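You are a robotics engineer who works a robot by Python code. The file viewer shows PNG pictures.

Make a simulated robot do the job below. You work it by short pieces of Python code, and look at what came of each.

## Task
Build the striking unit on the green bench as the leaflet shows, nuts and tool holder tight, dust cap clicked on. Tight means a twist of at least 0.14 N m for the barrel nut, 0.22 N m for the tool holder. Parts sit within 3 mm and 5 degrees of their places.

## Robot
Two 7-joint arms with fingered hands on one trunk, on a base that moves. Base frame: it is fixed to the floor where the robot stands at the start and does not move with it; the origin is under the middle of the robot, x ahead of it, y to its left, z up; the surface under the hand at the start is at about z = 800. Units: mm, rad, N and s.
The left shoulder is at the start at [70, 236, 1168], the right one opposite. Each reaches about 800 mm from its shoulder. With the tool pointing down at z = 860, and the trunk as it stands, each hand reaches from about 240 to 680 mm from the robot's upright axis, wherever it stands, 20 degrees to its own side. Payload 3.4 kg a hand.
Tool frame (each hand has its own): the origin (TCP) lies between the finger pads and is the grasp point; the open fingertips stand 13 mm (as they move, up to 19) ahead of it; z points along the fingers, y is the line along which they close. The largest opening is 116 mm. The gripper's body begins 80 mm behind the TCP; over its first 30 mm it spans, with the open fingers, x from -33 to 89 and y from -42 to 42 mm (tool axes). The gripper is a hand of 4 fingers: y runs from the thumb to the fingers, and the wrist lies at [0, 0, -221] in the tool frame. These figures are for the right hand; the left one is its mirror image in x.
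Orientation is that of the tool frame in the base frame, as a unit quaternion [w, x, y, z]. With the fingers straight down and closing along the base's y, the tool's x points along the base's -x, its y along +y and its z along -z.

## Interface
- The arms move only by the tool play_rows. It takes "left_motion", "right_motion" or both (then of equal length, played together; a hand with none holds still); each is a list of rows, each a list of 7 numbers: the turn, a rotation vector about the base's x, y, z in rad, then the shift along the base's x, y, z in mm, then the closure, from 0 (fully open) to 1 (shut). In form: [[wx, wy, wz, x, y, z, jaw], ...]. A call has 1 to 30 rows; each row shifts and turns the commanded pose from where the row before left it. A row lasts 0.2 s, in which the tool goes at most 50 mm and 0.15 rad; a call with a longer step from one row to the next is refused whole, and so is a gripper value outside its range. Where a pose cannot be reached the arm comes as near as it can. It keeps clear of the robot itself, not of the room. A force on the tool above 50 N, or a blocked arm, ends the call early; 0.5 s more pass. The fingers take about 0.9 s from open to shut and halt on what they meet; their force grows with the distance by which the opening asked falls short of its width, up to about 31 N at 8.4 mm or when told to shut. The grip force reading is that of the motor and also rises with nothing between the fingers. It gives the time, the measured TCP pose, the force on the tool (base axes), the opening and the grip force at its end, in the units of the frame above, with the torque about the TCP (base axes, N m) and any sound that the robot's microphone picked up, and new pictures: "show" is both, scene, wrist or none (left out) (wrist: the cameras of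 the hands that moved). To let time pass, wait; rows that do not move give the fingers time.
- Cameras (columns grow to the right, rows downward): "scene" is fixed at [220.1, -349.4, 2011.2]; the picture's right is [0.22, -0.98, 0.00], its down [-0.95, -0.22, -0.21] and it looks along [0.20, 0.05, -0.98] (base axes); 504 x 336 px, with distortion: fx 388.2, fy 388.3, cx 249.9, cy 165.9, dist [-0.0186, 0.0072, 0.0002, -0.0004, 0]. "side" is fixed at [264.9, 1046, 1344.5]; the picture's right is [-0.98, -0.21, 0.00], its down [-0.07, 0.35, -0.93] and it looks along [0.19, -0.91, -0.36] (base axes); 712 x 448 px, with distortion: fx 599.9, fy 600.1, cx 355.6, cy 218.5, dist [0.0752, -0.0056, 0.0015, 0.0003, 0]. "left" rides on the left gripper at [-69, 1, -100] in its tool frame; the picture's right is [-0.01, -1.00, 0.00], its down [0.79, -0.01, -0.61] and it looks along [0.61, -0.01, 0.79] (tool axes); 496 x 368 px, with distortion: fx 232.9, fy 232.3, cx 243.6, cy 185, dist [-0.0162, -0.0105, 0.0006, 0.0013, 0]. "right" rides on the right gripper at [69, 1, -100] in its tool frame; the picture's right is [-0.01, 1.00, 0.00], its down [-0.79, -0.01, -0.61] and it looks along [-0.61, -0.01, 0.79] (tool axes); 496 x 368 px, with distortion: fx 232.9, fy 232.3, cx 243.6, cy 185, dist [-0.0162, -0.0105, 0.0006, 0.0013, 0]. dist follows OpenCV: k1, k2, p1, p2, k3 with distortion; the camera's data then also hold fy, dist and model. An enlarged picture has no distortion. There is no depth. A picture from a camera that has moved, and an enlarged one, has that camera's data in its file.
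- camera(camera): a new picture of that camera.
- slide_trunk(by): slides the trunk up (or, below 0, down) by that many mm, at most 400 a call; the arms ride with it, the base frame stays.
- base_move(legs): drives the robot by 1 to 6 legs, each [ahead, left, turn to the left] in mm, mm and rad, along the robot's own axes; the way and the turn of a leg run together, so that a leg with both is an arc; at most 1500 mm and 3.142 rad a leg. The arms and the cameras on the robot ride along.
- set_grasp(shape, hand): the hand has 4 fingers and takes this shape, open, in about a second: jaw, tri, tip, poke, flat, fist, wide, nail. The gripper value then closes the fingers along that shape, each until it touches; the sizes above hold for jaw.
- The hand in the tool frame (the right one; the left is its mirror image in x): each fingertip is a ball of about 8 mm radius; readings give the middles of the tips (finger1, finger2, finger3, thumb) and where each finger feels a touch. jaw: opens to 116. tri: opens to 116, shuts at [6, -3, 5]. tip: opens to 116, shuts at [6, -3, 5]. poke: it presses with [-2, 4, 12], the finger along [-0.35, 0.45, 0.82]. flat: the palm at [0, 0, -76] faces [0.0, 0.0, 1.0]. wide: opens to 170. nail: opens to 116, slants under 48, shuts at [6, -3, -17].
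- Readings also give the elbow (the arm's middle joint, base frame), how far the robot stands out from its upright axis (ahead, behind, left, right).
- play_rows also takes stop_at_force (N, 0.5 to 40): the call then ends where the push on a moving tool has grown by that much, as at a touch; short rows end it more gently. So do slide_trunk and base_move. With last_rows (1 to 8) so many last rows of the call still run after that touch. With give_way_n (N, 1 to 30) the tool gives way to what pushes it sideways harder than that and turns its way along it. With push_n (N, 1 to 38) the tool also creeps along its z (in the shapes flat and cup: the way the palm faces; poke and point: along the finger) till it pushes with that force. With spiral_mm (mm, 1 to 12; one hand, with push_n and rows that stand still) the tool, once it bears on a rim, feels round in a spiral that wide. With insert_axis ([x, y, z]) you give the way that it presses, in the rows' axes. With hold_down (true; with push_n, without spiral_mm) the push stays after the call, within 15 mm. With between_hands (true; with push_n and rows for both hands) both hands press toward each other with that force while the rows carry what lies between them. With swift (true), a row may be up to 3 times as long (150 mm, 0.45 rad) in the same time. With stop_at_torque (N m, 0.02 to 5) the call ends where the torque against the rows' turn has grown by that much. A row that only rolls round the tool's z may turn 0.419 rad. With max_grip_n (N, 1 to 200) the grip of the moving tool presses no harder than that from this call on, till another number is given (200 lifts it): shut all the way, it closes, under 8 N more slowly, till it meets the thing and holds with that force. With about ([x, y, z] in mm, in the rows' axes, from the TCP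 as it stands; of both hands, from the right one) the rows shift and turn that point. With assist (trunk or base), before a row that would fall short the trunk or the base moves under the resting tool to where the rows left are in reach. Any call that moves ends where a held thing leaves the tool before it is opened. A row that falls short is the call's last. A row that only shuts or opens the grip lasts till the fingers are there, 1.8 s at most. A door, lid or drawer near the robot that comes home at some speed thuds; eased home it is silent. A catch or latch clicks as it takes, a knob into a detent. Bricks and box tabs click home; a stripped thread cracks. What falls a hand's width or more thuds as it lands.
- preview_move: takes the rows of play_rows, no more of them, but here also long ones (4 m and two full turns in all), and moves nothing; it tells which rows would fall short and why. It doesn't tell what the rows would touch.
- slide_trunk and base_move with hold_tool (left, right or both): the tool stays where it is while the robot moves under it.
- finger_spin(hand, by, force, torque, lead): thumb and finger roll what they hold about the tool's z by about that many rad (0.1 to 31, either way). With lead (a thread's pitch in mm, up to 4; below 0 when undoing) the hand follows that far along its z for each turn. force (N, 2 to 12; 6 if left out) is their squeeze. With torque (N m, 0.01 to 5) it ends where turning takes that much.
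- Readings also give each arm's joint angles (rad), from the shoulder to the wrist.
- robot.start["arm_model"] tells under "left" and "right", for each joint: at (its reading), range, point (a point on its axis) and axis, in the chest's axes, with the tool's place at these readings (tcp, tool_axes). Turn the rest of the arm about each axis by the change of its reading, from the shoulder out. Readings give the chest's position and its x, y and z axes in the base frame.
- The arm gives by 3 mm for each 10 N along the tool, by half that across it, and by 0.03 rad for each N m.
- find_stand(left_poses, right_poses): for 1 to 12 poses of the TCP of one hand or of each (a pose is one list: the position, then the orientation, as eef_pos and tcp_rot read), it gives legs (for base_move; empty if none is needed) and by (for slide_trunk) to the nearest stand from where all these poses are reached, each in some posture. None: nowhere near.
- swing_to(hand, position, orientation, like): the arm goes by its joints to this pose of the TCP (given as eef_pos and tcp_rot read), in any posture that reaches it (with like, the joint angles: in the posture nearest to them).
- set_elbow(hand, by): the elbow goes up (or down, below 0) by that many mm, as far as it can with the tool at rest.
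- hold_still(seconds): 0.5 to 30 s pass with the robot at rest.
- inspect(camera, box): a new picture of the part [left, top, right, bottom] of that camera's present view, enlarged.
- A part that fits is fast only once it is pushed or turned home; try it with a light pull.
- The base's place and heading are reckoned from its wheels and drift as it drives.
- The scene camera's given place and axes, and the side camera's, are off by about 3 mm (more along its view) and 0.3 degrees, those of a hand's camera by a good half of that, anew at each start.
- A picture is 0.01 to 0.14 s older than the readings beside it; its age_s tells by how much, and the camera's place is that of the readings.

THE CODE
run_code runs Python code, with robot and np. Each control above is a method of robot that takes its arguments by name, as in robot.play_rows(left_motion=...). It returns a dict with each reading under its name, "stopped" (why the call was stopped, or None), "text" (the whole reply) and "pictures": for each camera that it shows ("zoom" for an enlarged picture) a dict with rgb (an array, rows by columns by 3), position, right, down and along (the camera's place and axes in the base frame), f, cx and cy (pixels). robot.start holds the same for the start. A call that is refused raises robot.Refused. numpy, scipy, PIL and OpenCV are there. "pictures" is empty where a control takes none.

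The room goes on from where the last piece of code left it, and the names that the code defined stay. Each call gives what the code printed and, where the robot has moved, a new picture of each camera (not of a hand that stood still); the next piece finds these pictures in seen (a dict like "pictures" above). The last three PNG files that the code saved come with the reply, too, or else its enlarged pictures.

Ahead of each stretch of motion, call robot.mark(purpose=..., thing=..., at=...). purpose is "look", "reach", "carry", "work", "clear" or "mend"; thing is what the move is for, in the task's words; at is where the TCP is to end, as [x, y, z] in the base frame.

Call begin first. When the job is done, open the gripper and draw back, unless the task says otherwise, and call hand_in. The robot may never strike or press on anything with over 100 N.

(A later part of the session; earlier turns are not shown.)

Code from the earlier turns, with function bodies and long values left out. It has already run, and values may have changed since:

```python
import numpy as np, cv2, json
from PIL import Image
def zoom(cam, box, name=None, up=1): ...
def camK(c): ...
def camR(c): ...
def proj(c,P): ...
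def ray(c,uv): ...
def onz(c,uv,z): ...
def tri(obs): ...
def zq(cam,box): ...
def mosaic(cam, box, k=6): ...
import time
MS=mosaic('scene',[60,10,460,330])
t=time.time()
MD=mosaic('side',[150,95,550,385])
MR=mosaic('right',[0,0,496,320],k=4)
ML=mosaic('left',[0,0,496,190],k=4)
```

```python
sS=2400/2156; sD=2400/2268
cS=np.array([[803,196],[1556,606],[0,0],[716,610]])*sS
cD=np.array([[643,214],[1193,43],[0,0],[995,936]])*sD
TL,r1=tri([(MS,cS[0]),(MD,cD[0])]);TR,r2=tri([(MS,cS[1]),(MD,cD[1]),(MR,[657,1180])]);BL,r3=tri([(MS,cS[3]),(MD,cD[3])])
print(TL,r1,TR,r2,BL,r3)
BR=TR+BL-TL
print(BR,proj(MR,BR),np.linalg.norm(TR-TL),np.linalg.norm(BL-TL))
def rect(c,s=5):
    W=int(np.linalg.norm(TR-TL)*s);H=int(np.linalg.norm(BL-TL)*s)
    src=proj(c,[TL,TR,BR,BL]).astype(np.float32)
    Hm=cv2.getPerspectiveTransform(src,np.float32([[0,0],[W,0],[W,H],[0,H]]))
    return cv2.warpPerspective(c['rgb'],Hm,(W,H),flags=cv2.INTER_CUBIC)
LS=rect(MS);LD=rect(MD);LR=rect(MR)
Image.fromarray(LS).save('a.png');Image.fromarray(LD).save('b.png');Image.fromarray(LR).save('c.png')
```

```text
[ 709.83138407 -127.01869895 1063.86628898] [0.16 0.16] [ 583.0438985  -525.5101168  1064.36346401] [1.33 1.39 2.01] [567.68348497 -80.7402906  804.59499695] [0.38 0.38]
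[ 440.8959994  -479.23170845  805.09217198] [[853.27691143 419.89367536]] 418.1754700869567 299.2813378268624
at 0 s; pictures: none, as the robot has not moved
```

View /workdir/runs/start0/a.png

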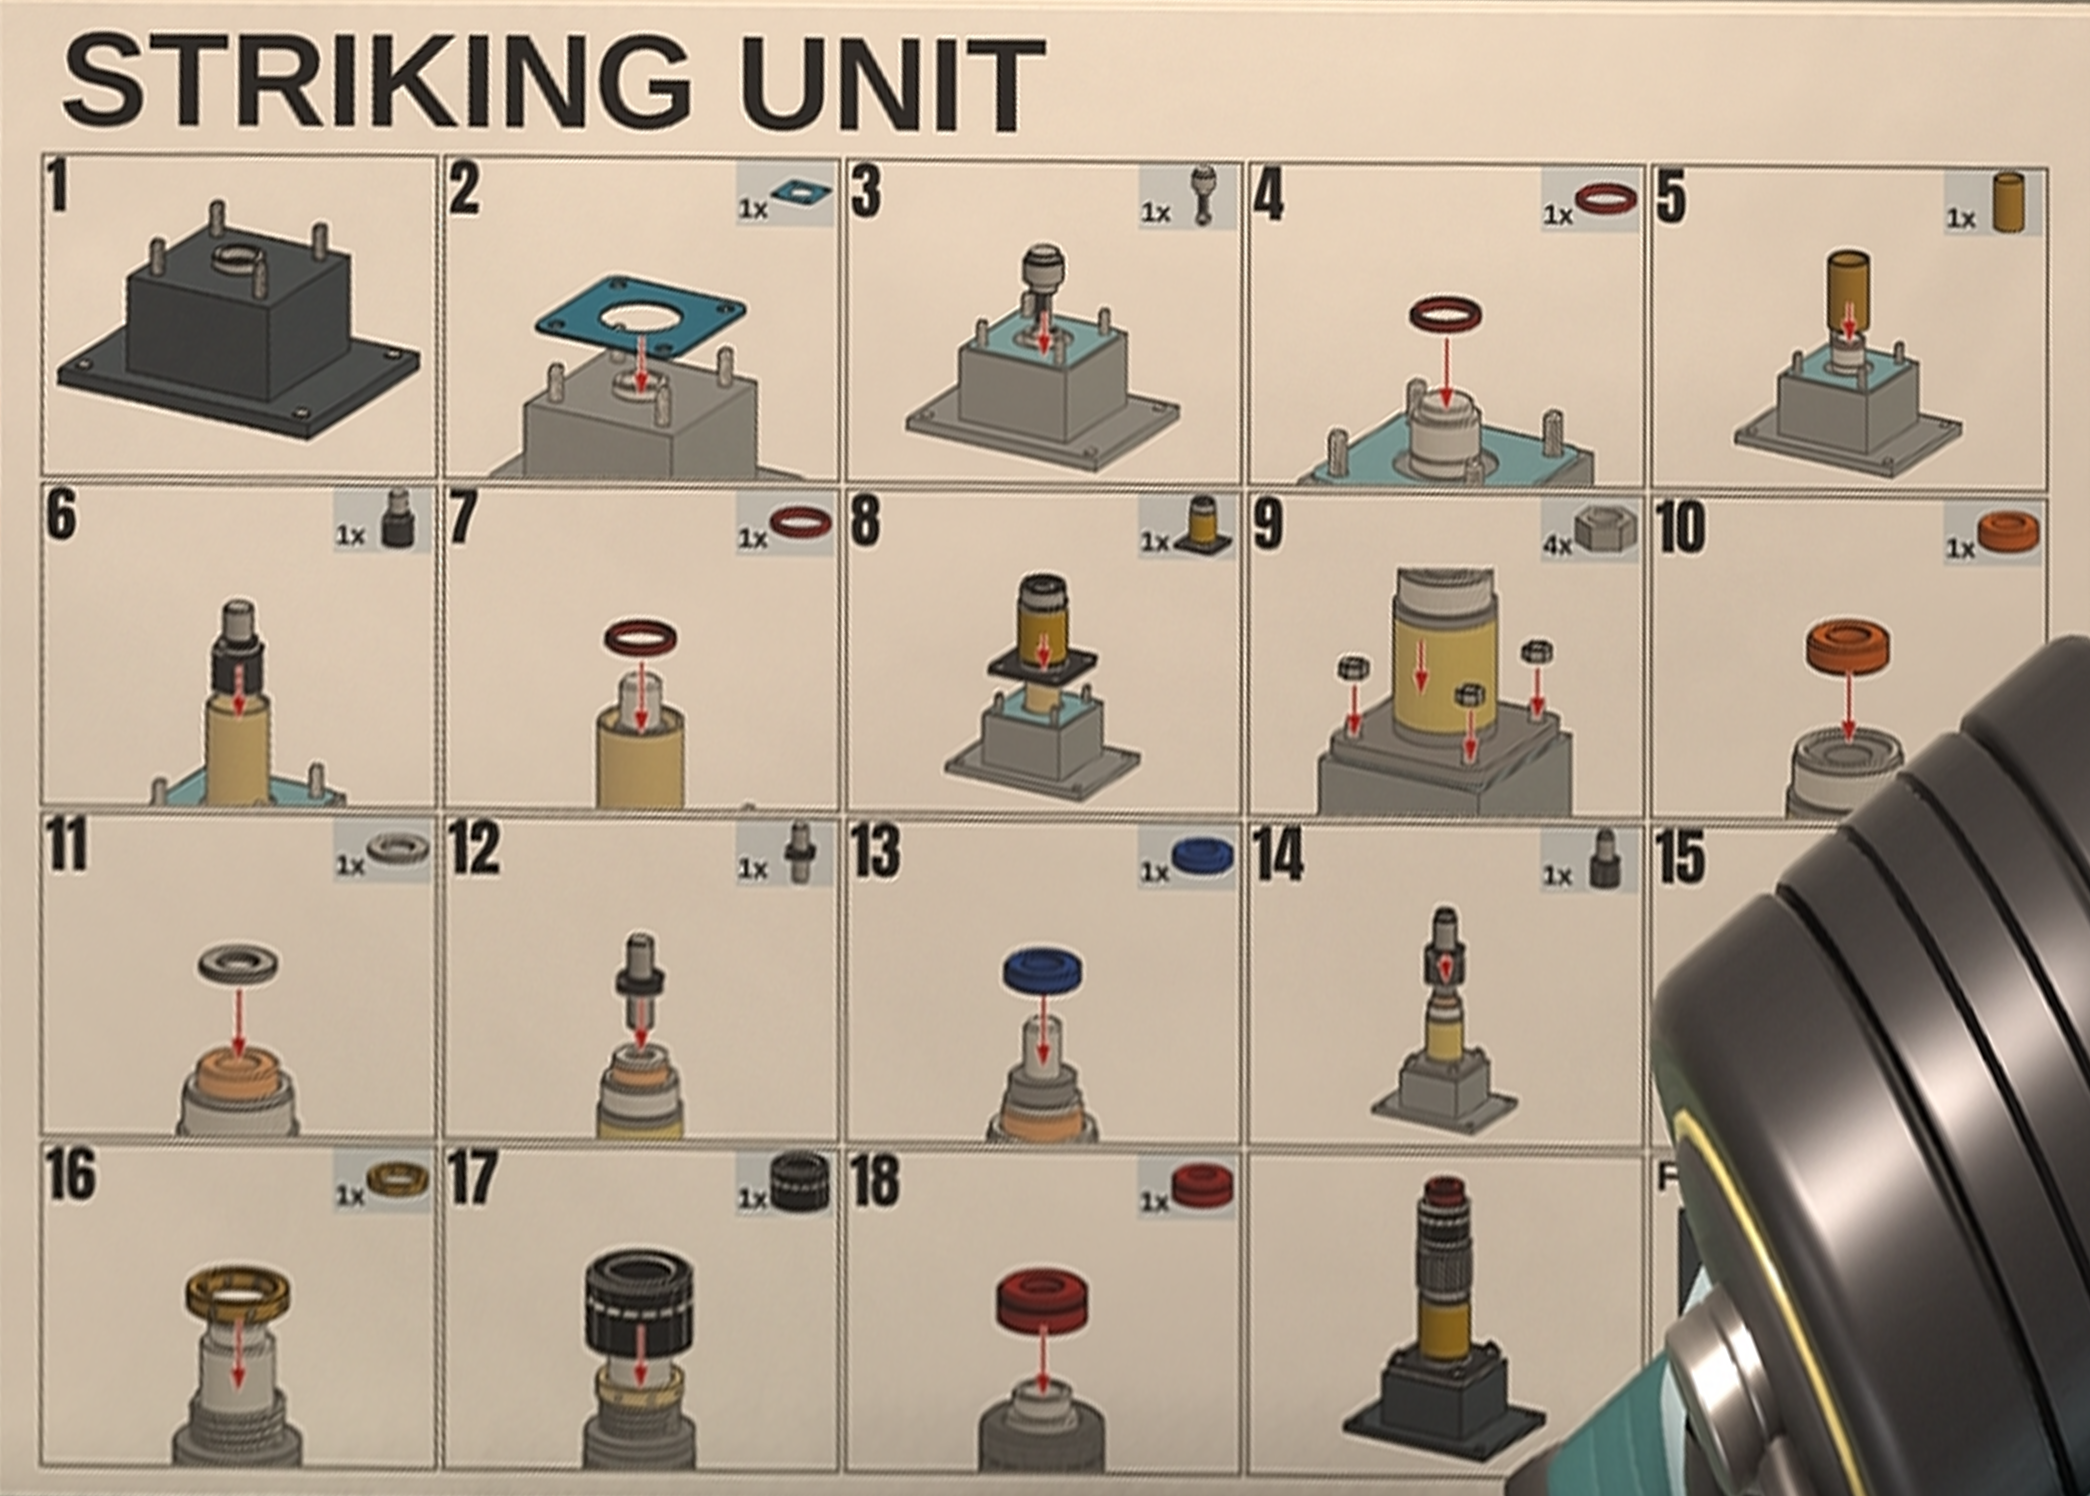

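View /workdir/runs/start0/b.png

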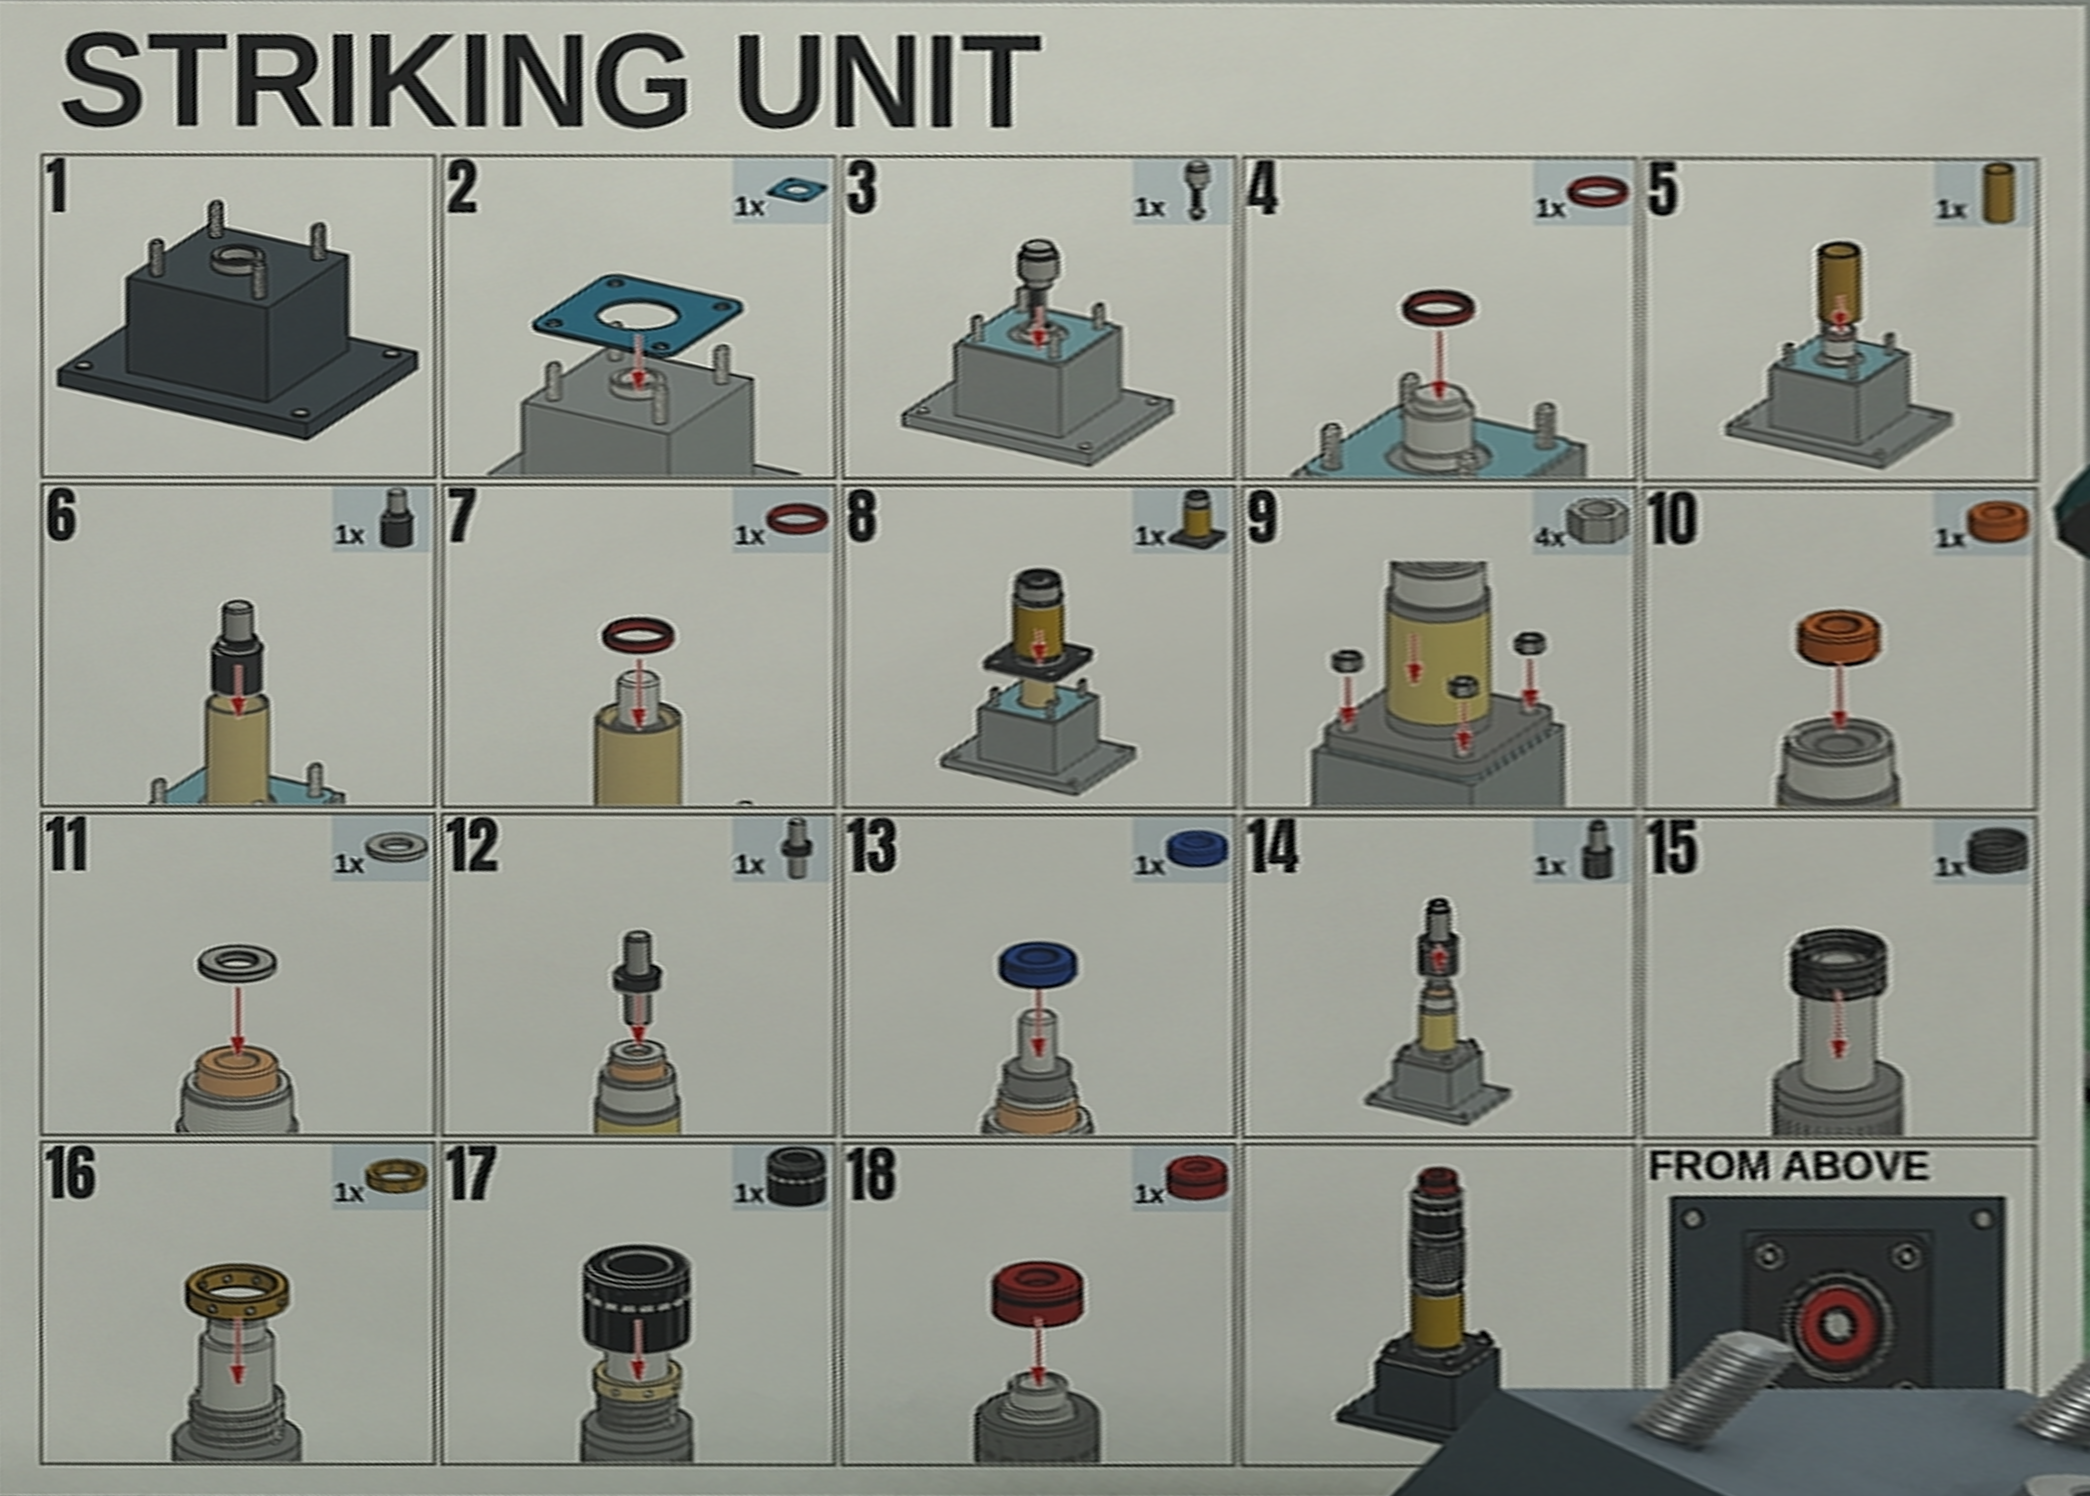

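```python
from scipy.optimize import least_squares
from scipy.spatial.transform import Rotation as Rot
np.set_printoptions(precision=2,suppress=True,linewidth=160)
def S_(p): return (np.array(p)+0.5)*sS-0.5
def D_(p): return (np.array(p)+0.5)*sD-0.5
F={
'tube':dict(S=(548,154),D=(208,899)),
'cap':dict(S=(636,690),D=(1136,963),R=(1786,559)),
'sleeve':dict(S=(723,818),D=(1353,836),R=(1731,429),L=(1289,179)),
'spring':dict(S=(345,773),D=(1302,1176),L=(663,226)),
'piston':dict(S=(453,775),D=(1347,888),L=(867,259)),
'blue':dict(S=(593,932),D=(1538,1003),L=(1083,379),R=(1944,200)),
'collar':dict(S=(975,918),D=(1488,615),R=(1392,387),L=(1759,304)),
'st1':dict(S=(952,828),D=(1375,595),R=(1436,522),L=(1790,158)),
'st2':dict(S=(1062,892),D=(1448,549),R=(1264,467),L=(1963,240)),
'st3':dict(S=(886,936),D=(1533,625),R=(1562,327),L=(1621,386)),
'st4':dict(S=(997,1001),D=(1601,576),R=(1371,256),L=(1780,447)),
'sc1':dict(S=(917,796),D=(1287,797),L=(1587,31)),
'sc2':dict(S=(1134,922),R=(1113,413)),
'sc3':dict(S=(821,952),D=(1528,850),R=(1575,256),L=(1406,342)),
'sc4':dict(S=(1040,1082),D=(1668,732),R=(1228,122)),
'oA':dict(S=(1900,993),D=(1438,422),R=(158,545)),
'oB':dict(D=(1587,574),R=(640,290)),
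'barrel':dict(S=(1670,1293),D=(1805,336)),
'bh1':dict(S=(1646,1208),D=(1699,497),R=(263,157)),
'striker':dict(S=(1529,1531),D=(2071,459)),
'n1':dict(S=(1105,1236),D=(1850,695),L=(1733,607)),
'n2':dict(S=(1183,1282),D=(1887,662),L=(1812,635)),
'n3':dict(S=(1261,1328),D=(1921,630),L=(1888,661)),
'n4':dict(D=(1953,600),L=(1961,686)),
'g1':dict(S=(1532,817),R=(666,641)),
'g2':dict(S=(1647,797),R=(555,688)),
'g4':dict(S=(1559,932),R=(578,523)),
'cage':dict(R=(933,236),L=(1968,366)),
}
CAM=dict(S=MS,D=MD,R=MR,L=ML)
def px(k,p): return S_(p) if k=='S' else D_(p) if k=='D' else np.array(p,float)
P0={}
for n,o in F.items():
    P,res=tri([(CAM[k],px(k,p)) for k,p in o.items()]);P0[n]=P
    print(n,P,res)
def adj(c,d):
    c2=dict(c);Rm=Rot.from_rotvec(d[3:]).as_matrix()
    c2['position']=np.array(c['position'])+d[:3]
    for k in('right','down','along'): c2[k]=Rm@np.array(c[k])
    return c2
names=[n for n in F if n not in('cage','spring')]
def resid(x):
    out=[];cs={k:adj(CAM[k],x[6*i:6*i+6]) for i,k in enumerate('SDRL')}
    for j,n in enumerate(names):
        P=x[24+3*j:27+3*j]
        for k,p in F[n].items(): out+=list((proj(cs[k],P)[0]-px(k,p))/1.0)
    for i,k in enumerate('SDRL'):
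        s=(3,0.0052) if k in'SD' else (1.7,0.004)
        out+=list(x[6*i:6*i+3]/s[0])+list(x[6*i+3:6*i+6]/s[1])
    return np.array(out)
x0=np.r_[np.zeros(24),np.concatenate([P0[n] for n in names])]
sol=least_squares(resid,x0,loss='soft_l1')
x=sol.x
for i,k in enumerate('SDRL'): print(k,x[6*i:6*i+3],np.degrees(x[6*i+3:6*i+6]))
print(np.sqrt(np.mean(sol.fun**2)))
P1={n:x[24+3*j:27+3*j] for j,n in enumerate(names)}
for n in names: print(n,P1[n])
DC={k:x[6*i:6*i+6].copy() for i,k in enumerate('SDRL')}
CA={k:adj(CAM[k],DC[k]) for k in 'SDRL'}
```

```text
tube [804.3   75.11 866.94] [0.55 0.55]
cap [506.46 -49.11 814.  ] [0.53 0.27 0.28]
sleeve [ 438.39 -124.19  838.51] [1.28 0.92 1.5  1.91]
spring [419.56 103.7  818.38] [1.12 0.45 1.35]
piston [420.22  20.35 881.99] [0.28 0.86 1.09]
blue [361.4  -60.83 807.14] [0.97 0.17 1.04 0.47]
collar [ 407.68 -280.65  875.99] [1.55 0.75 0.25 1.55]
st1 [ 451.59 -257.91  889.75] [1.68 1.17 0.61 1.57]
st2 [ 430.2  -324.45  889.38] [1.77 1.21 0.71 1.43]
st3 [ 384.81 -236.42  889.08] [1.12 1.02 0.56 1.32]
st4 [ 363.64 -303.06  888.7 ] [1.23 0.79 0.38 1.08]
sc1 [ 481.68 -226.95  809.77] [1.22 0.69 1.15]
sc2 [ 435.24 -367.54  813.98] [1.13 1.13]
sc3 [ 378.82 -193.71  809.4 ] [0.96 0.89 0.2  0.92]
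sc4 [ 333.77 -334.13  808.6 ] [1.3  0.74 0.63]
oA [ 496.12 -811.44  802.64] [2.77 1.93 2.22]
oB [ 389.63 -561.14  801.18] [0.43 0.43]
barrel [ 291.64 -678.6   897.41] [2.2 2.2]
bh1 [ 341.2  -686.16  806.22] [2.71 1.86 1.79]
striker [ 156.43 -638.61  852.25] [2.41 2.41]
n1 [ 257.2  -388.97  812.33] [1.52 1.81 1.28]
n2 [ 241.75 -436.92  811.95] [1.19 1.91 1.46]
n3 [ 226.72 -484.48  811.87] [1.16 2.03 1.52]
n4 [ 212.25 -532.42  811.6 ] [1.9 1.9]
g1 [ 547.72 -581.72  810.89] [0.24 0.24]
g2 [ 574.8  -645.25  811.2 ] [0.78 0.78]
g4 [ 483.58 -608.18  812.52] [0.58 0.58]
cage [ 369.83 -441.85  803.09] [0.88 0.88]
S [2.24 0.52 0.51] [-0.09 -0.01  0.18]
D [2.79 0.44 0.9 ] [-0.09 -0.01 -0.12]
R [ 0.05 -0.09 -0.1 ] [ 0.09 -0.11 -0.02]
L [-1.94 -0.22 -0.35] [-0.02 -0.09  0.27]
0.6323333457752156
tube [804.06  74.69 869.88]
cap [507.08 -50.23 816.6 ]
sleeve [ 439.27 -124.68  841.59]
piston [420.3   19.33 884.68]
blue [362.01 -61.85 809.66]
collar [ 408.21 -280.93  878.47]
st1 [ 452.02 -258.17  892.05]
st2 [ 430.78 -324.52  891.65]
st3 [ 385.42 -236.83  891.34]
st4 [ 364.37 -303.28  890.93]
sc1 [ 481.97 -226.82  812.73]
sc2 [ 437.35 -367.55  812.8 ]
sc3 [ 379.49 -194.22  811.92]
sc4 [ 334.72 -334.77  811.9 ]
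oA [ 496.43 -809.77  806.57]
oB [ 389.1  -559.11  805.69]
barrel [ 292.83 -678.67  901.31]
bh1 [ 342.12 -684.93  810.04]
striker [ 157.76 -639.37  855.61]
n1 [ 258.46 -389.55  814.52]
n2 [ 243.04 -437.55  814.02]
n3 [ 228.06 -485.17  813.87]
n4 [ 212.9  -533.01  813.46]
g1 [ 552.87 -583.78  804.02]
g2 [ 579.83 -647.58  805.46]
g4 [ 488.39 -611.05  804.39]
at 0 s; pictures: none, as the robot has not moved
```

```python
groups=[['st1','st2','st3','st4'],['sc1','sc2','sc3','sc4'],['n1','n2','n3','n4'],['g1','g2','g4'],['oA','oB']]
def resid2(x):
    out=list(resid(x))
    for g in groups:
        zs=np.array([x[26+3*names.index(n)] for n in g]);out+=list((zs-zs.mean())/0.15)
    return np.array(out)
sol=least_squares(resid2,x,loss='soft_l1');x=sol.x
for i,k in enumerate('SDRL'): print(k,x[6*i:6*i+3],np.degrees(x[6*i+3:6*i+6]))
print(np.sqrt(np.mean(sol.fun**2)))
P1={n:x[24+3*j:27+3*j] for j,n in enumerate(names)}
for n in names: print(n,P1[n])
DC={k:x[6*i:6*i+6].copy() for i,k in enumerate('SDRL')}
CA={k:adj(CAM[k],DC[k]) for k in 'SDRL'}
def sideview(c,xy,z0,z1,hw=35,s=10):
    # resample picture onto vertical plane through xy facing the camera
    d=np.array(xy,float)-np.array(c['position'])[:2];d/=np.linalg.norm(d)
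    rt=np.array([d[1],-d[0],0])
    a=np.arange(-hw*s,hw*s+1)/s; zz=np.arange(z1*s,z0*s-1,-1)/s
    A,Z=np.meshgrid(a,zz)
    P=np.stack([xy[0]+A*rt[0],xy[1]+A*rt[1],Z],-1).reshape(-1,3)
    X=(P-np.array(c['position']))@camR(c).T
    u=(X[:,0]/X[:,2]*c['f']+c['cx']).reshape(A.shape).astype(np.float32);v=(X[:,1]/X[:,2]*c['f']+c['cy']).reshape(A.shape).astype(np.float32)
    im=cv2.remap(c['rgb'],u,v,cv2.INTER_CUBIC)
    for z in range(int(np.ceil(z0/5))*5,int(z1)+1,5):
        y=int((z1-z)*s);cv2.line(im,(0,y),(14 if z%10==0 else 7,y),(255,255,0),1)
        cv2.line(im,(hw*s-3,y),(hw*s+3,y),(255,0,255),1)
        if z%10==0: cv2.putText(im,str(z),(16,y+4),0,0.45,(255,255,0),1)
    for k in range(-hw//5*5,hw+1,5):
        cv2.line(im,(int((k+hw)*s),0),(int((k+hw)*s),14 if k%10==0 else 7),(255,255,0),1)
    return im
def topview(c,xy,z,hw=35,s=10,ticks=True):
    # picture resampled onto the level plane z: up = +x, left = +y
    a=np.arange(-hw*s,hw*s+1)/s
    A,B=np.meshgrid(a,a)
    P=np.stack([xy[0]-B,xy[1]-A,np.full(A.shape,z,float)],-1).reshape(-1,3)
    X=(P-np.array(c['position']))@camR(c).T
    u=(X[:,0]/X[:,2]*c['f']+c['cx']).reshape(A.shape).astype(np.float32);v=(X[:,1]/X[:,2]*c['f']+c['cy']).reshape(A.shape).astype(np.float32)
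    im=cv2.remap(c['rgb'],u,v,cv2.INTER_CUBIC)
    if ticks:
        m=int(hw*s)
        for k in range(-(int(hw)//5)*5,int(hw)+1,5):
            q=int((k+hw)*s);L=5 if k%10==0 else 2
            cv2.line(im,(q,m-L),(q,m+L),(255,0,255),1);cv2.line(im,(m-L,q),(m+L,q),(255,0,255),1)
    return im
def save(ims,name,cols=None):
    if not isinstance(ims,list): ims=[ims]
    cols=cols or len(ims)
    h=max(i.shape[0] for i in ims);w=max(i.shape[1] for i in ims)
    rows=(len(ims)+cols-1)//cols
    out=np.zeros((h*rows,w*cols,3),np.uint8)
    for k,i in enumerate(ims): out[k//cols*h:k//cols*h+i.shape[0],k%cols*w:k%cols*w+i.shape[1]]=i
    Image.fromarray(out).save(name)
P1['anvil']=tri([(CA['D'],D_((1788,470))),(CA['R'],(490,-5))])[0]
print('anvil',P1['anvil'],onz(CA['D'],D_((1781,588)),802))
print('holder',onz(CA['D'],D_((1032,1335)),802), 'orange',onz(CA['D'],D_((557,883)),813),onz(CA['S'],S_((780,344)),813),'washer',onz(CA['S'],S_((646,472)),805),onz(CA['D'],D_((752,995)),805))
save([sideview(CA['D'],P1[n][:2],790,915,30,7) for n in['piston','tube','striker','barrel']],'a.png')
```

```text
S [3.29 0.77 0.58] [-0.11  0.09  0.19]
D [3.13 0.4  1.39] [-0.09  0.2  -0.11]
R [-0.09 -0.14  0.03] [ 0.08  0.03 -0.02]
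L [-2.07 -0.22 -0.67] [-0.04  0.06  0.27]
0.6350321311111478
tube [803.01  74.71 868.37]
cap [505.86 -50.37 816.18]
sleeve [ 438.13 -124.84  841.41]
piston [419.26  19.17 884.56]
blue [360.77 -62.08 809.72]
collar [ 407.21 -281.07  878.43]
st1 [ 451.08 -258.37  891.55]
st2 [ 429.82 -324.68  891.49]
st3 [ 384.43 -236.98  891.45]
st4 [ 363.36 -303.42  891.4 ]
sc1 [ 480.8  -227.13  812.15]
sc2 [ 436.33 -367.63  812.12]
sc3 [ 378.28 -194.4   812.1 ]
sc4 [ 333.55 -334.93  812.12]
oA [ 495.43 -810.13  805.97]
oB [ 387.9  -559.08  805.94]
barrel [ 291.98 -678.71  901.75]
bh1 [ 341.01 -684.98  810.27]
striker [ 156.81 -639.39  856.58]
n1 [ 257.27 -389.89  814.67]
n2 [ 241.9  -437.66  814.63]
n3 [ 226.95 -485.2   814.62]
n4 [ 211.92 -532.53  814.61]
g1 [ 551.56 -583.77  804.03]
g2 [ 579.14 -648.03  804.04]
g4 [ 487.29 -611.19  804.03]
anvil [ 295.66 -565.71  863.69] [ 293.4  -569.46  802.  ]
holder [487.42 182.76 802.  ] orange [740.7  -80.17 813.  ] [739.88 -78.31 813.  ] washer [643.36 -17.38 805.  ] [641.75 -17.52 805.  ]
at 0 s; pictures: a.png
```

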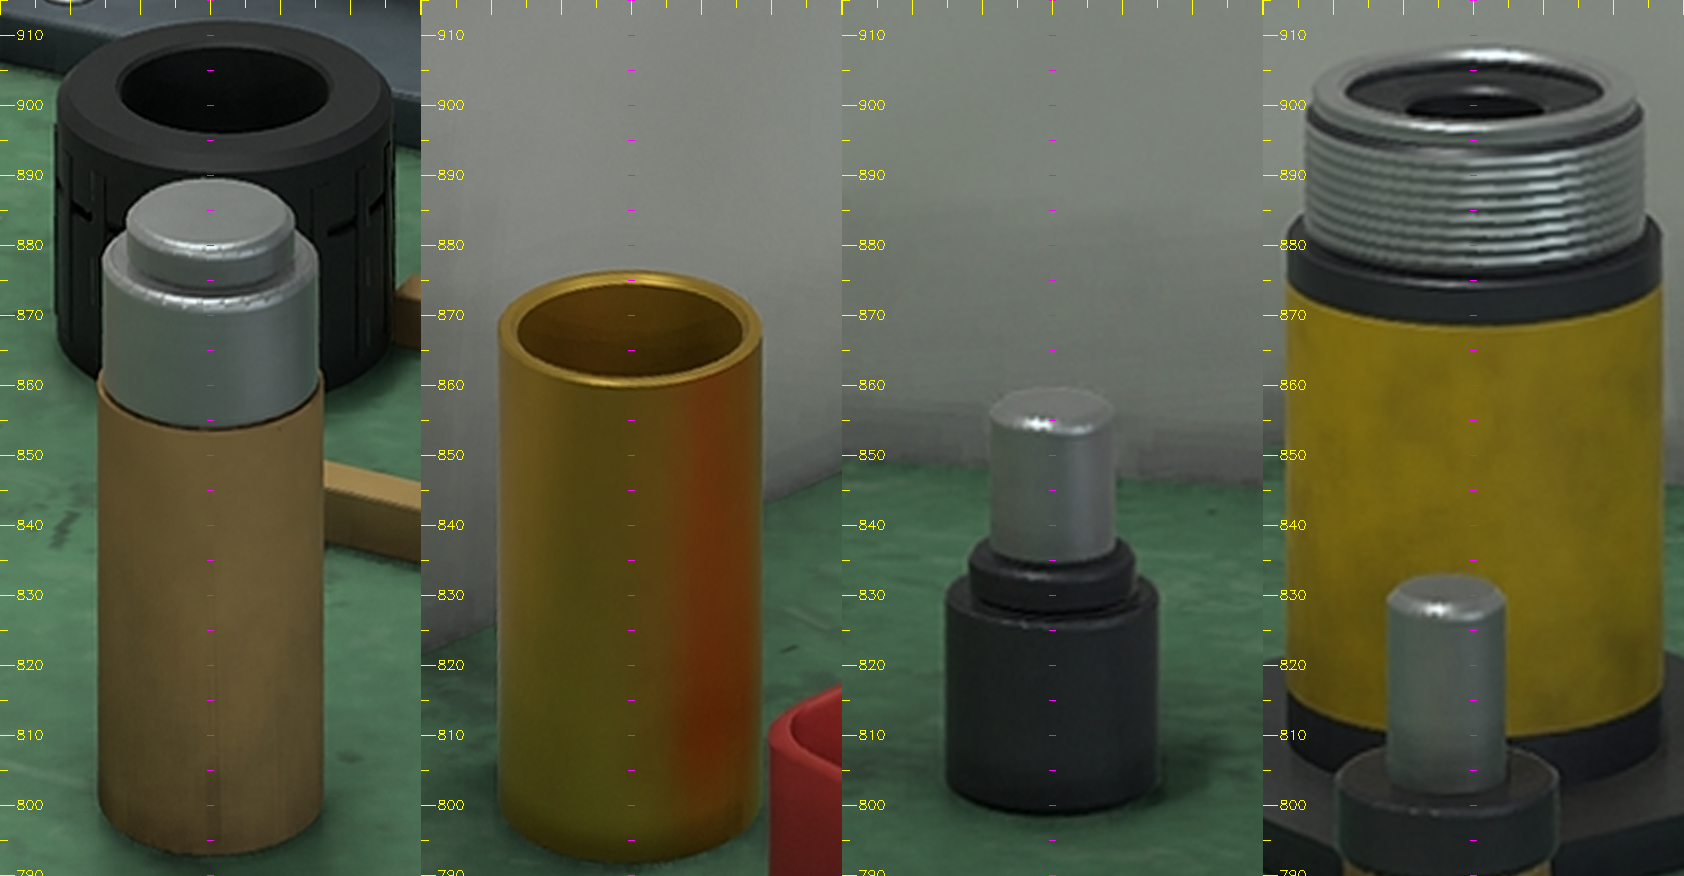

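```python
P1['anvil']=np.array([294.8,-566,863.7]);P1['holder']=np.array([487.4,182.8,900]);P1['orange']=np.array([740.3,-79.5,813]);P1['washer']=np.array([643,-17.4,805])
P1['spring']=tri([(CA[k],px(k,p)) for k,p in F['spring'].items()])[0];P1['cage']=onz(CA['R'],(933,236),810)
print(P1['spring'],P1['cage'],proj(CA['L'],P1['holder']))
print(tri([(CA['D'],D_((1031,1002))),(CA['L'],(235,-15))]))
save([sideview(CA['D'],P1[n][:2],785,915,35,7) for n in['anvil','holder','sleeve','collar']],'a.png')
save([sideview(CA['D'],P1[n][:2],785,835,27,9) for n in['orange','washer','blue','cap','spring','oA','oB','n1']],'b.png',4)
gc=(P1['g2']+P1['g4'])/2;P1['gasket']=gc;print(gc)
save([topview(CA[k],P1[n][:2],P1[n][2],30,8) for k,n in[('S','washer'),('S','blue'),('S','cap'),('S','sleeve'),('S','spring'),('S','oA'),('R','oB'),('R','cage'),('S','barrel'),('S','collar'),('S','tube'),('S','n1')]],'c.png',4)
```

```text
[418.37 102.   820.63] [ 369.22 -441.54  810.  ] [[228.81 -22.28]]
(array([486.94, 176.09, 909.88]), array([1.27, 1.27]))
[ 533.21 -629.61  804.04]
at 0 s; pictures: a.png, b.png, c.png
```

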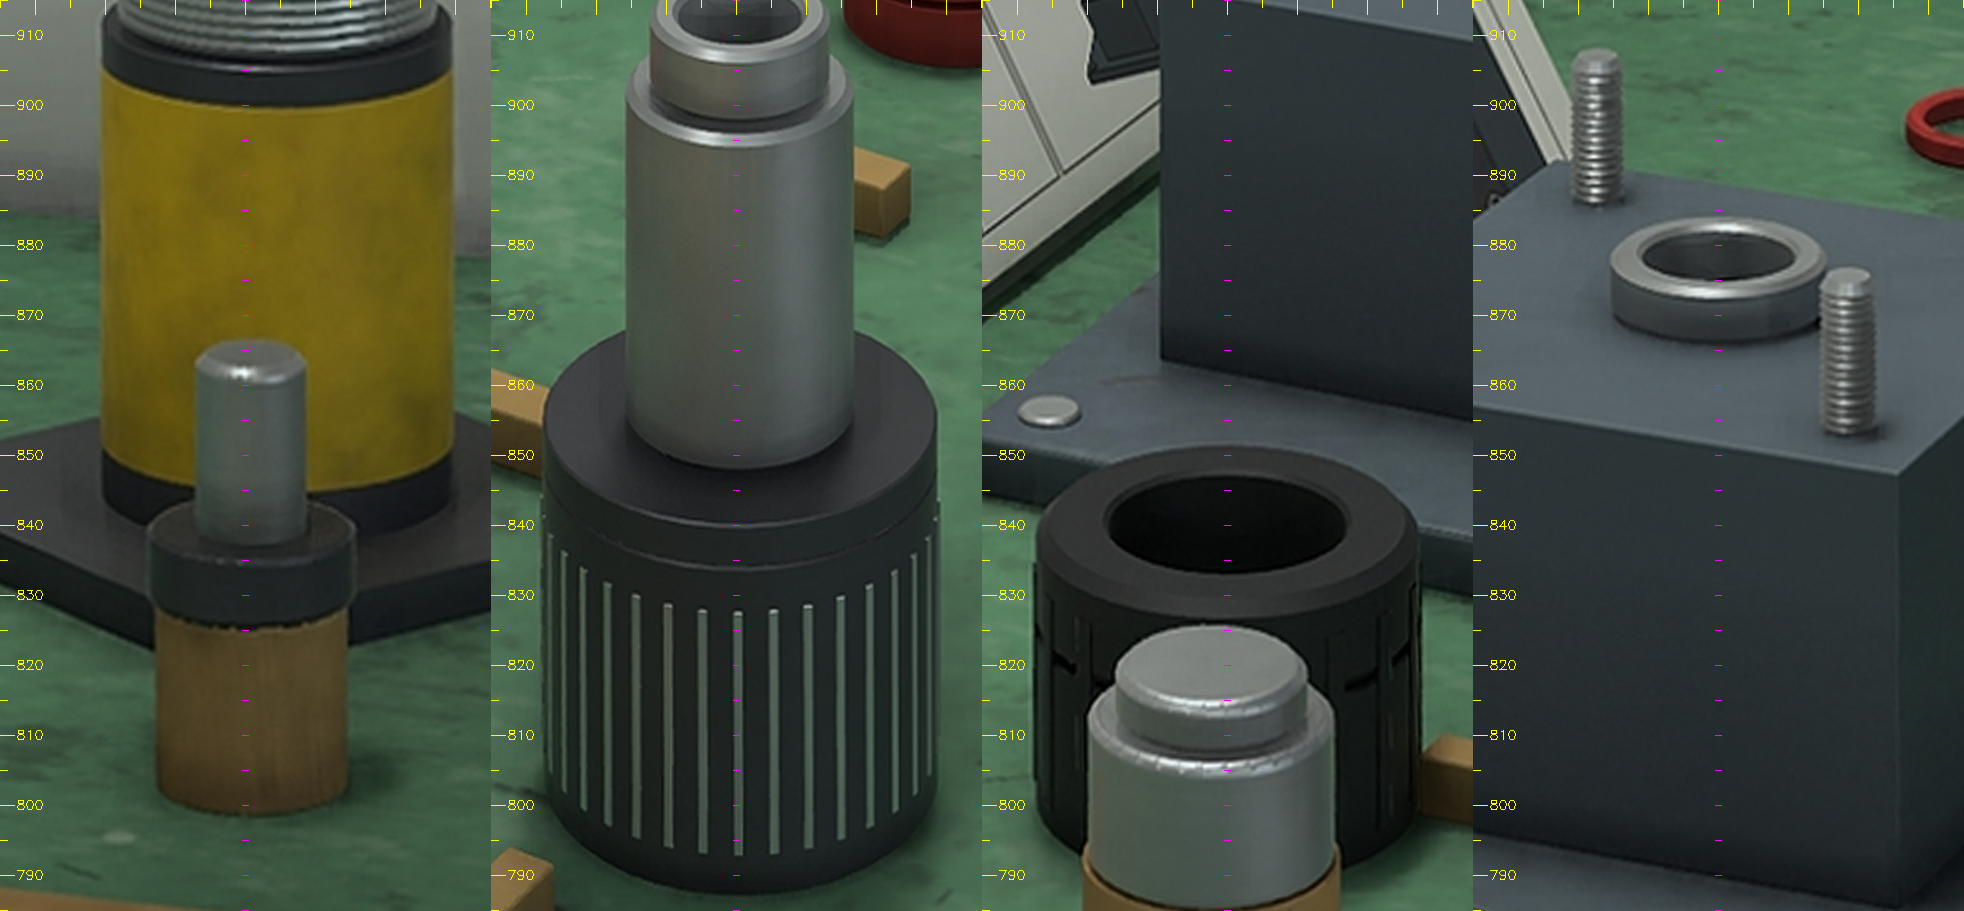

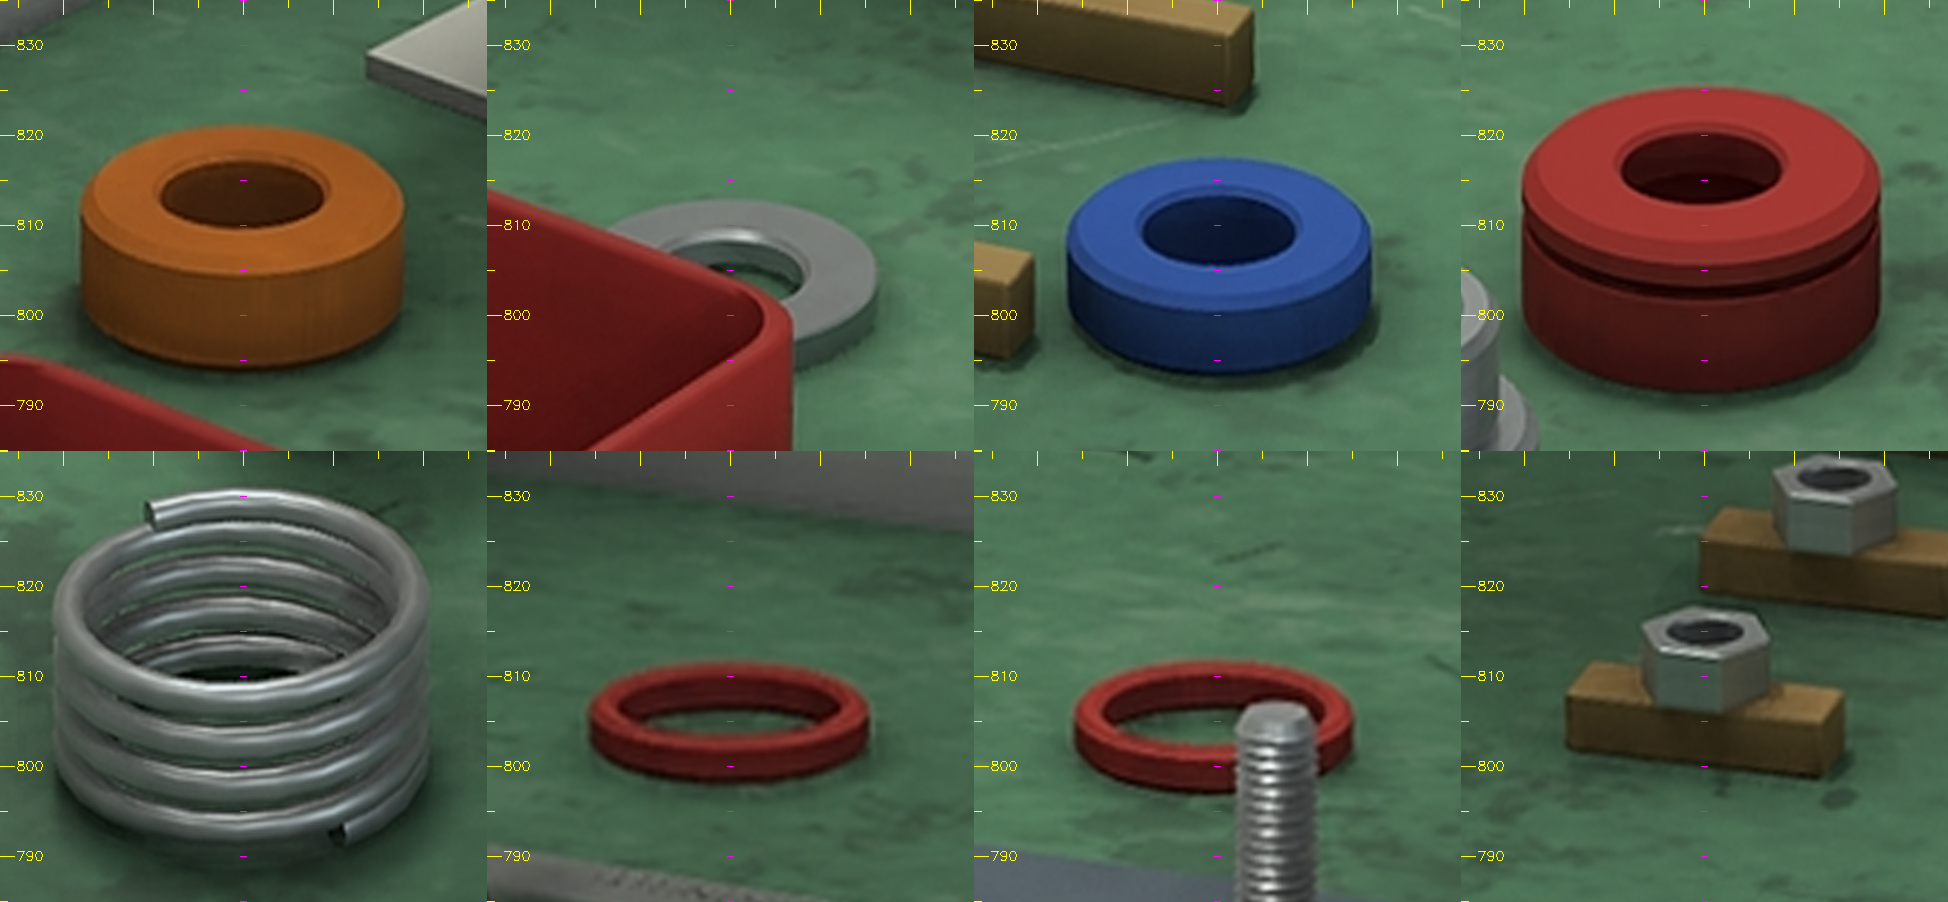

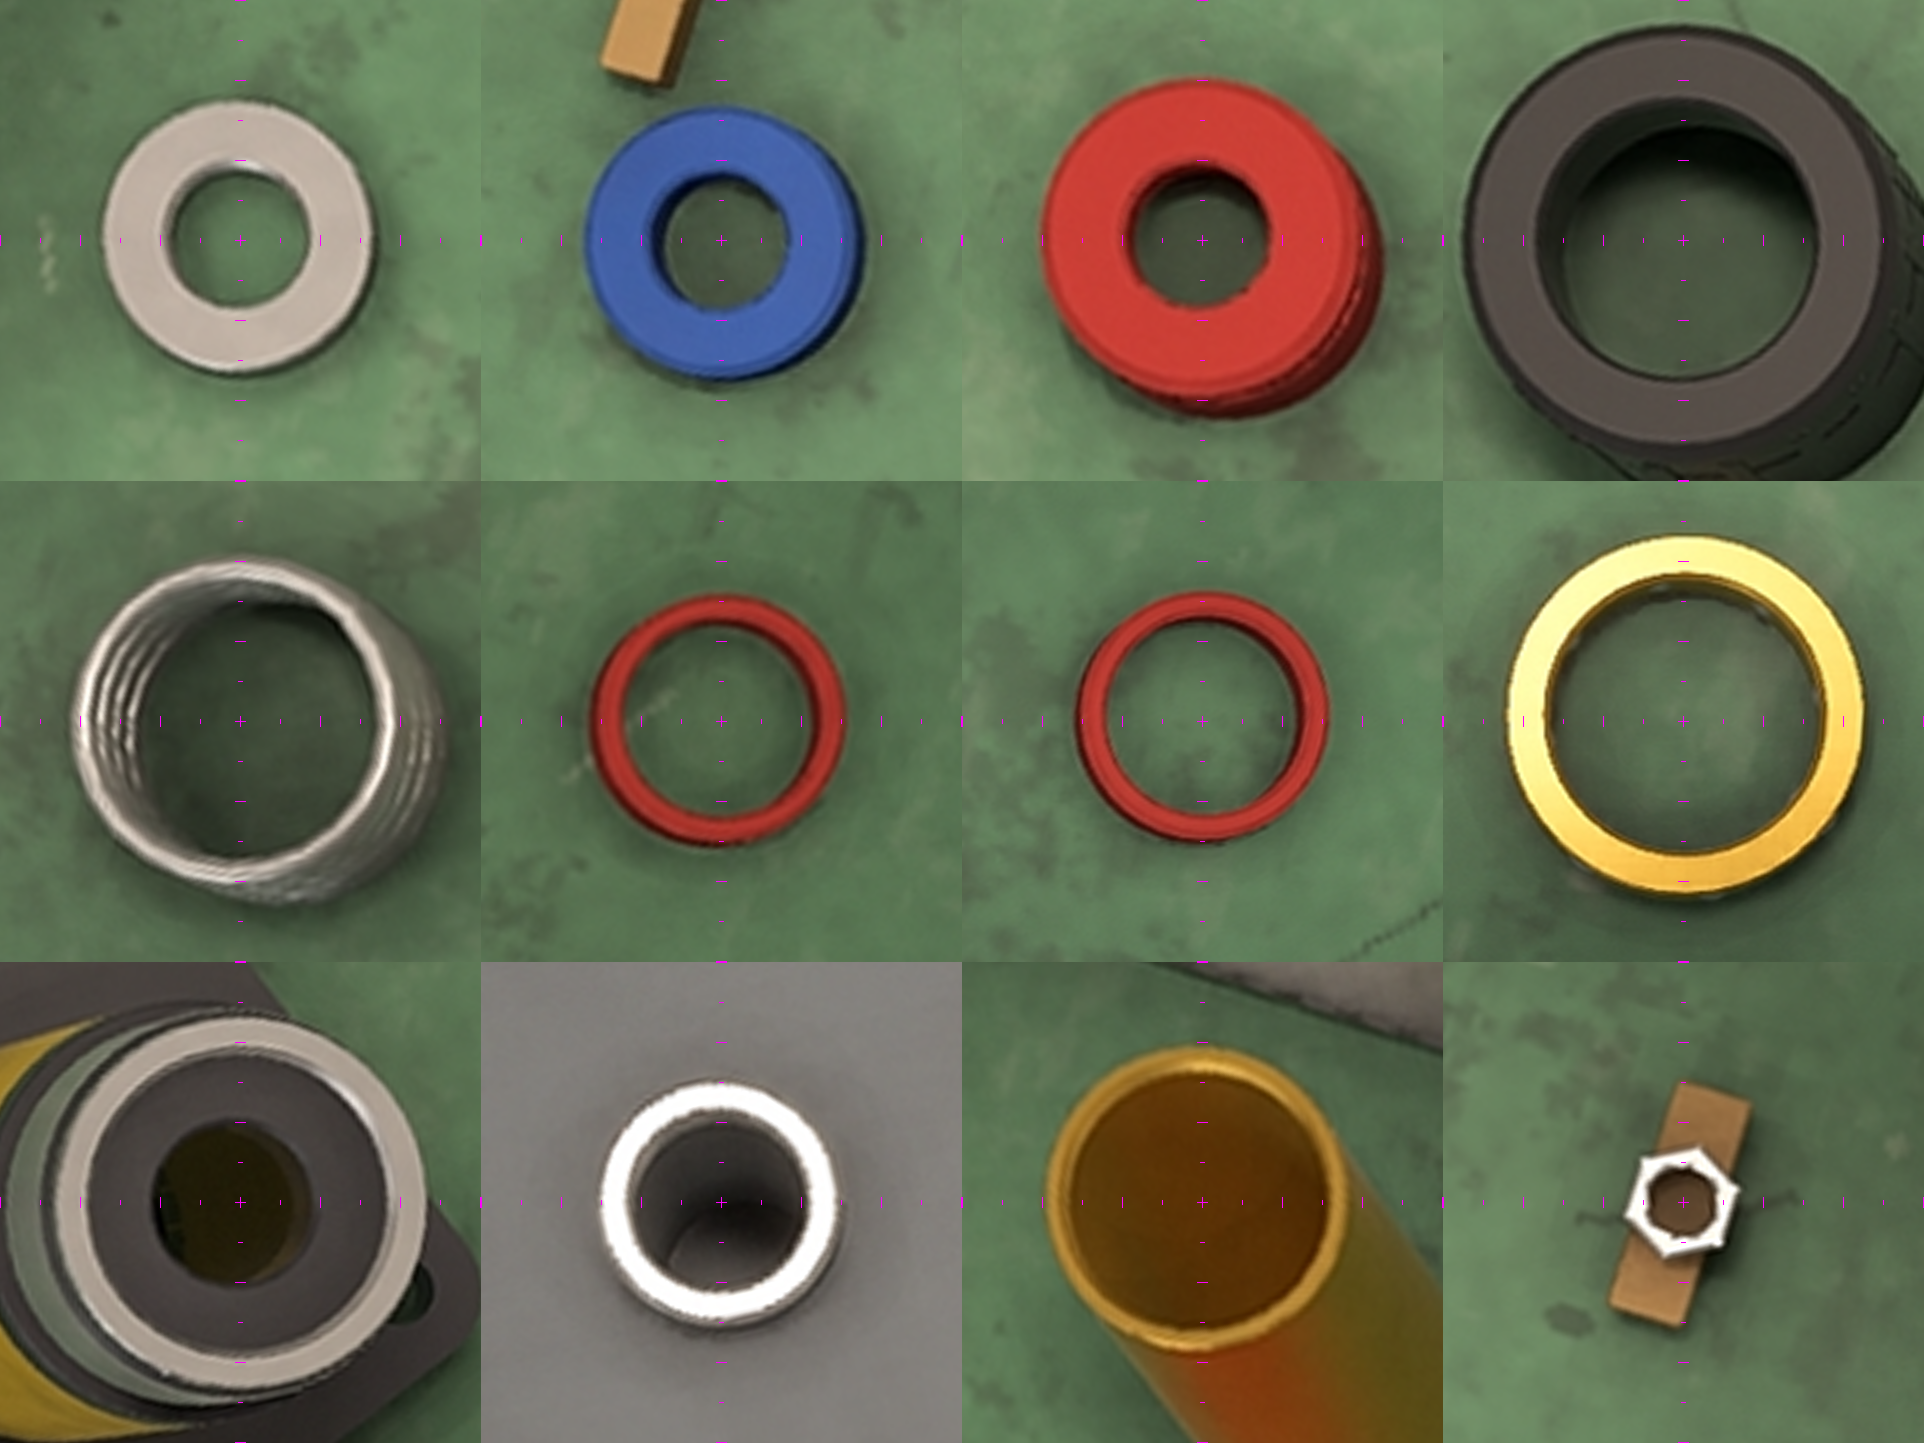

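```python
ZB=802.
for n,p in dict(backleft=(476,68),backright=(2092,964),frontleft=(21,704),frontright=(1718,1722),frontmid=(850,1197)).items():
    print(n,onz(CA['S'],S_(p),ZB))
th=np.arctan2(*( (P1['st1']-P1['st3']+P1['st2']-P1['st4'])[[1,0]] ));print(np.degrees(th))
print('estop',tri([(CA['S'],S_((442,1249))),(CA['L'],(841,437))]))
for p in[(470,1157),(780,1232),(850,1340),(330,1260)]: print(onz(CA['S'],S_(p),250))
print('tray',[onz(CA['S'],S_(p),830) for p in[(487,231),(632,315),(523,487),(372,402)]])
print('wood bench', [onz(CA['S'],S_(p),850) for p in[(440,15),(190,365)]], tri([(CA['D'],D_((1145,1485))),(CA['L'],(8,221))]))
z=zq('side',[400,0,712,448]);save(cv2.resize(z['rgb'],None,fx=2,fy=2,interpolation=cv2.INTER_CUBIC),'a.png')
z=zq('scene',[0,180,250,336]);save(cv2.resize(z['rgb'],None,fx=2,fy=2,interpolation=cv2.INTER_CUBIC),'b.png')
```

```text
backleft [885.23 160.6  802.  ]
backright [ 538.68 -918.4   802.  ]
frontleft [418.34 309.73 802.  ]
frontright [  78.57 -770.52  802.  ]
frontmid [ 246.45 -243.67  802.  ]
-17.76521988251598
estop (array([140.99, 119.94, 260.97]), array([0.3, 0.3]))
[218.21 120.83 250.  ]
[ 216.29 -146.15  250.  ]
[ 144.76 -223.48  250.  ]
[111.4  210.16 250.  ]
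tray [array([764.64, 111.67, 830.  ]), array([730.8 ,  10.36, 830.  ]), array([609.01,  44.96, 830.  ]), array([640.99, 148.45, 830.  ])]
wood bench [array([888.93, 172.08, 850.  ]), array([632.3 , 252.31, 850.  ])] (array([422.12, 322.6 , 849.78]), array([0.49, 0.49]))
at 0 s; pictures: a.png, b.png
```

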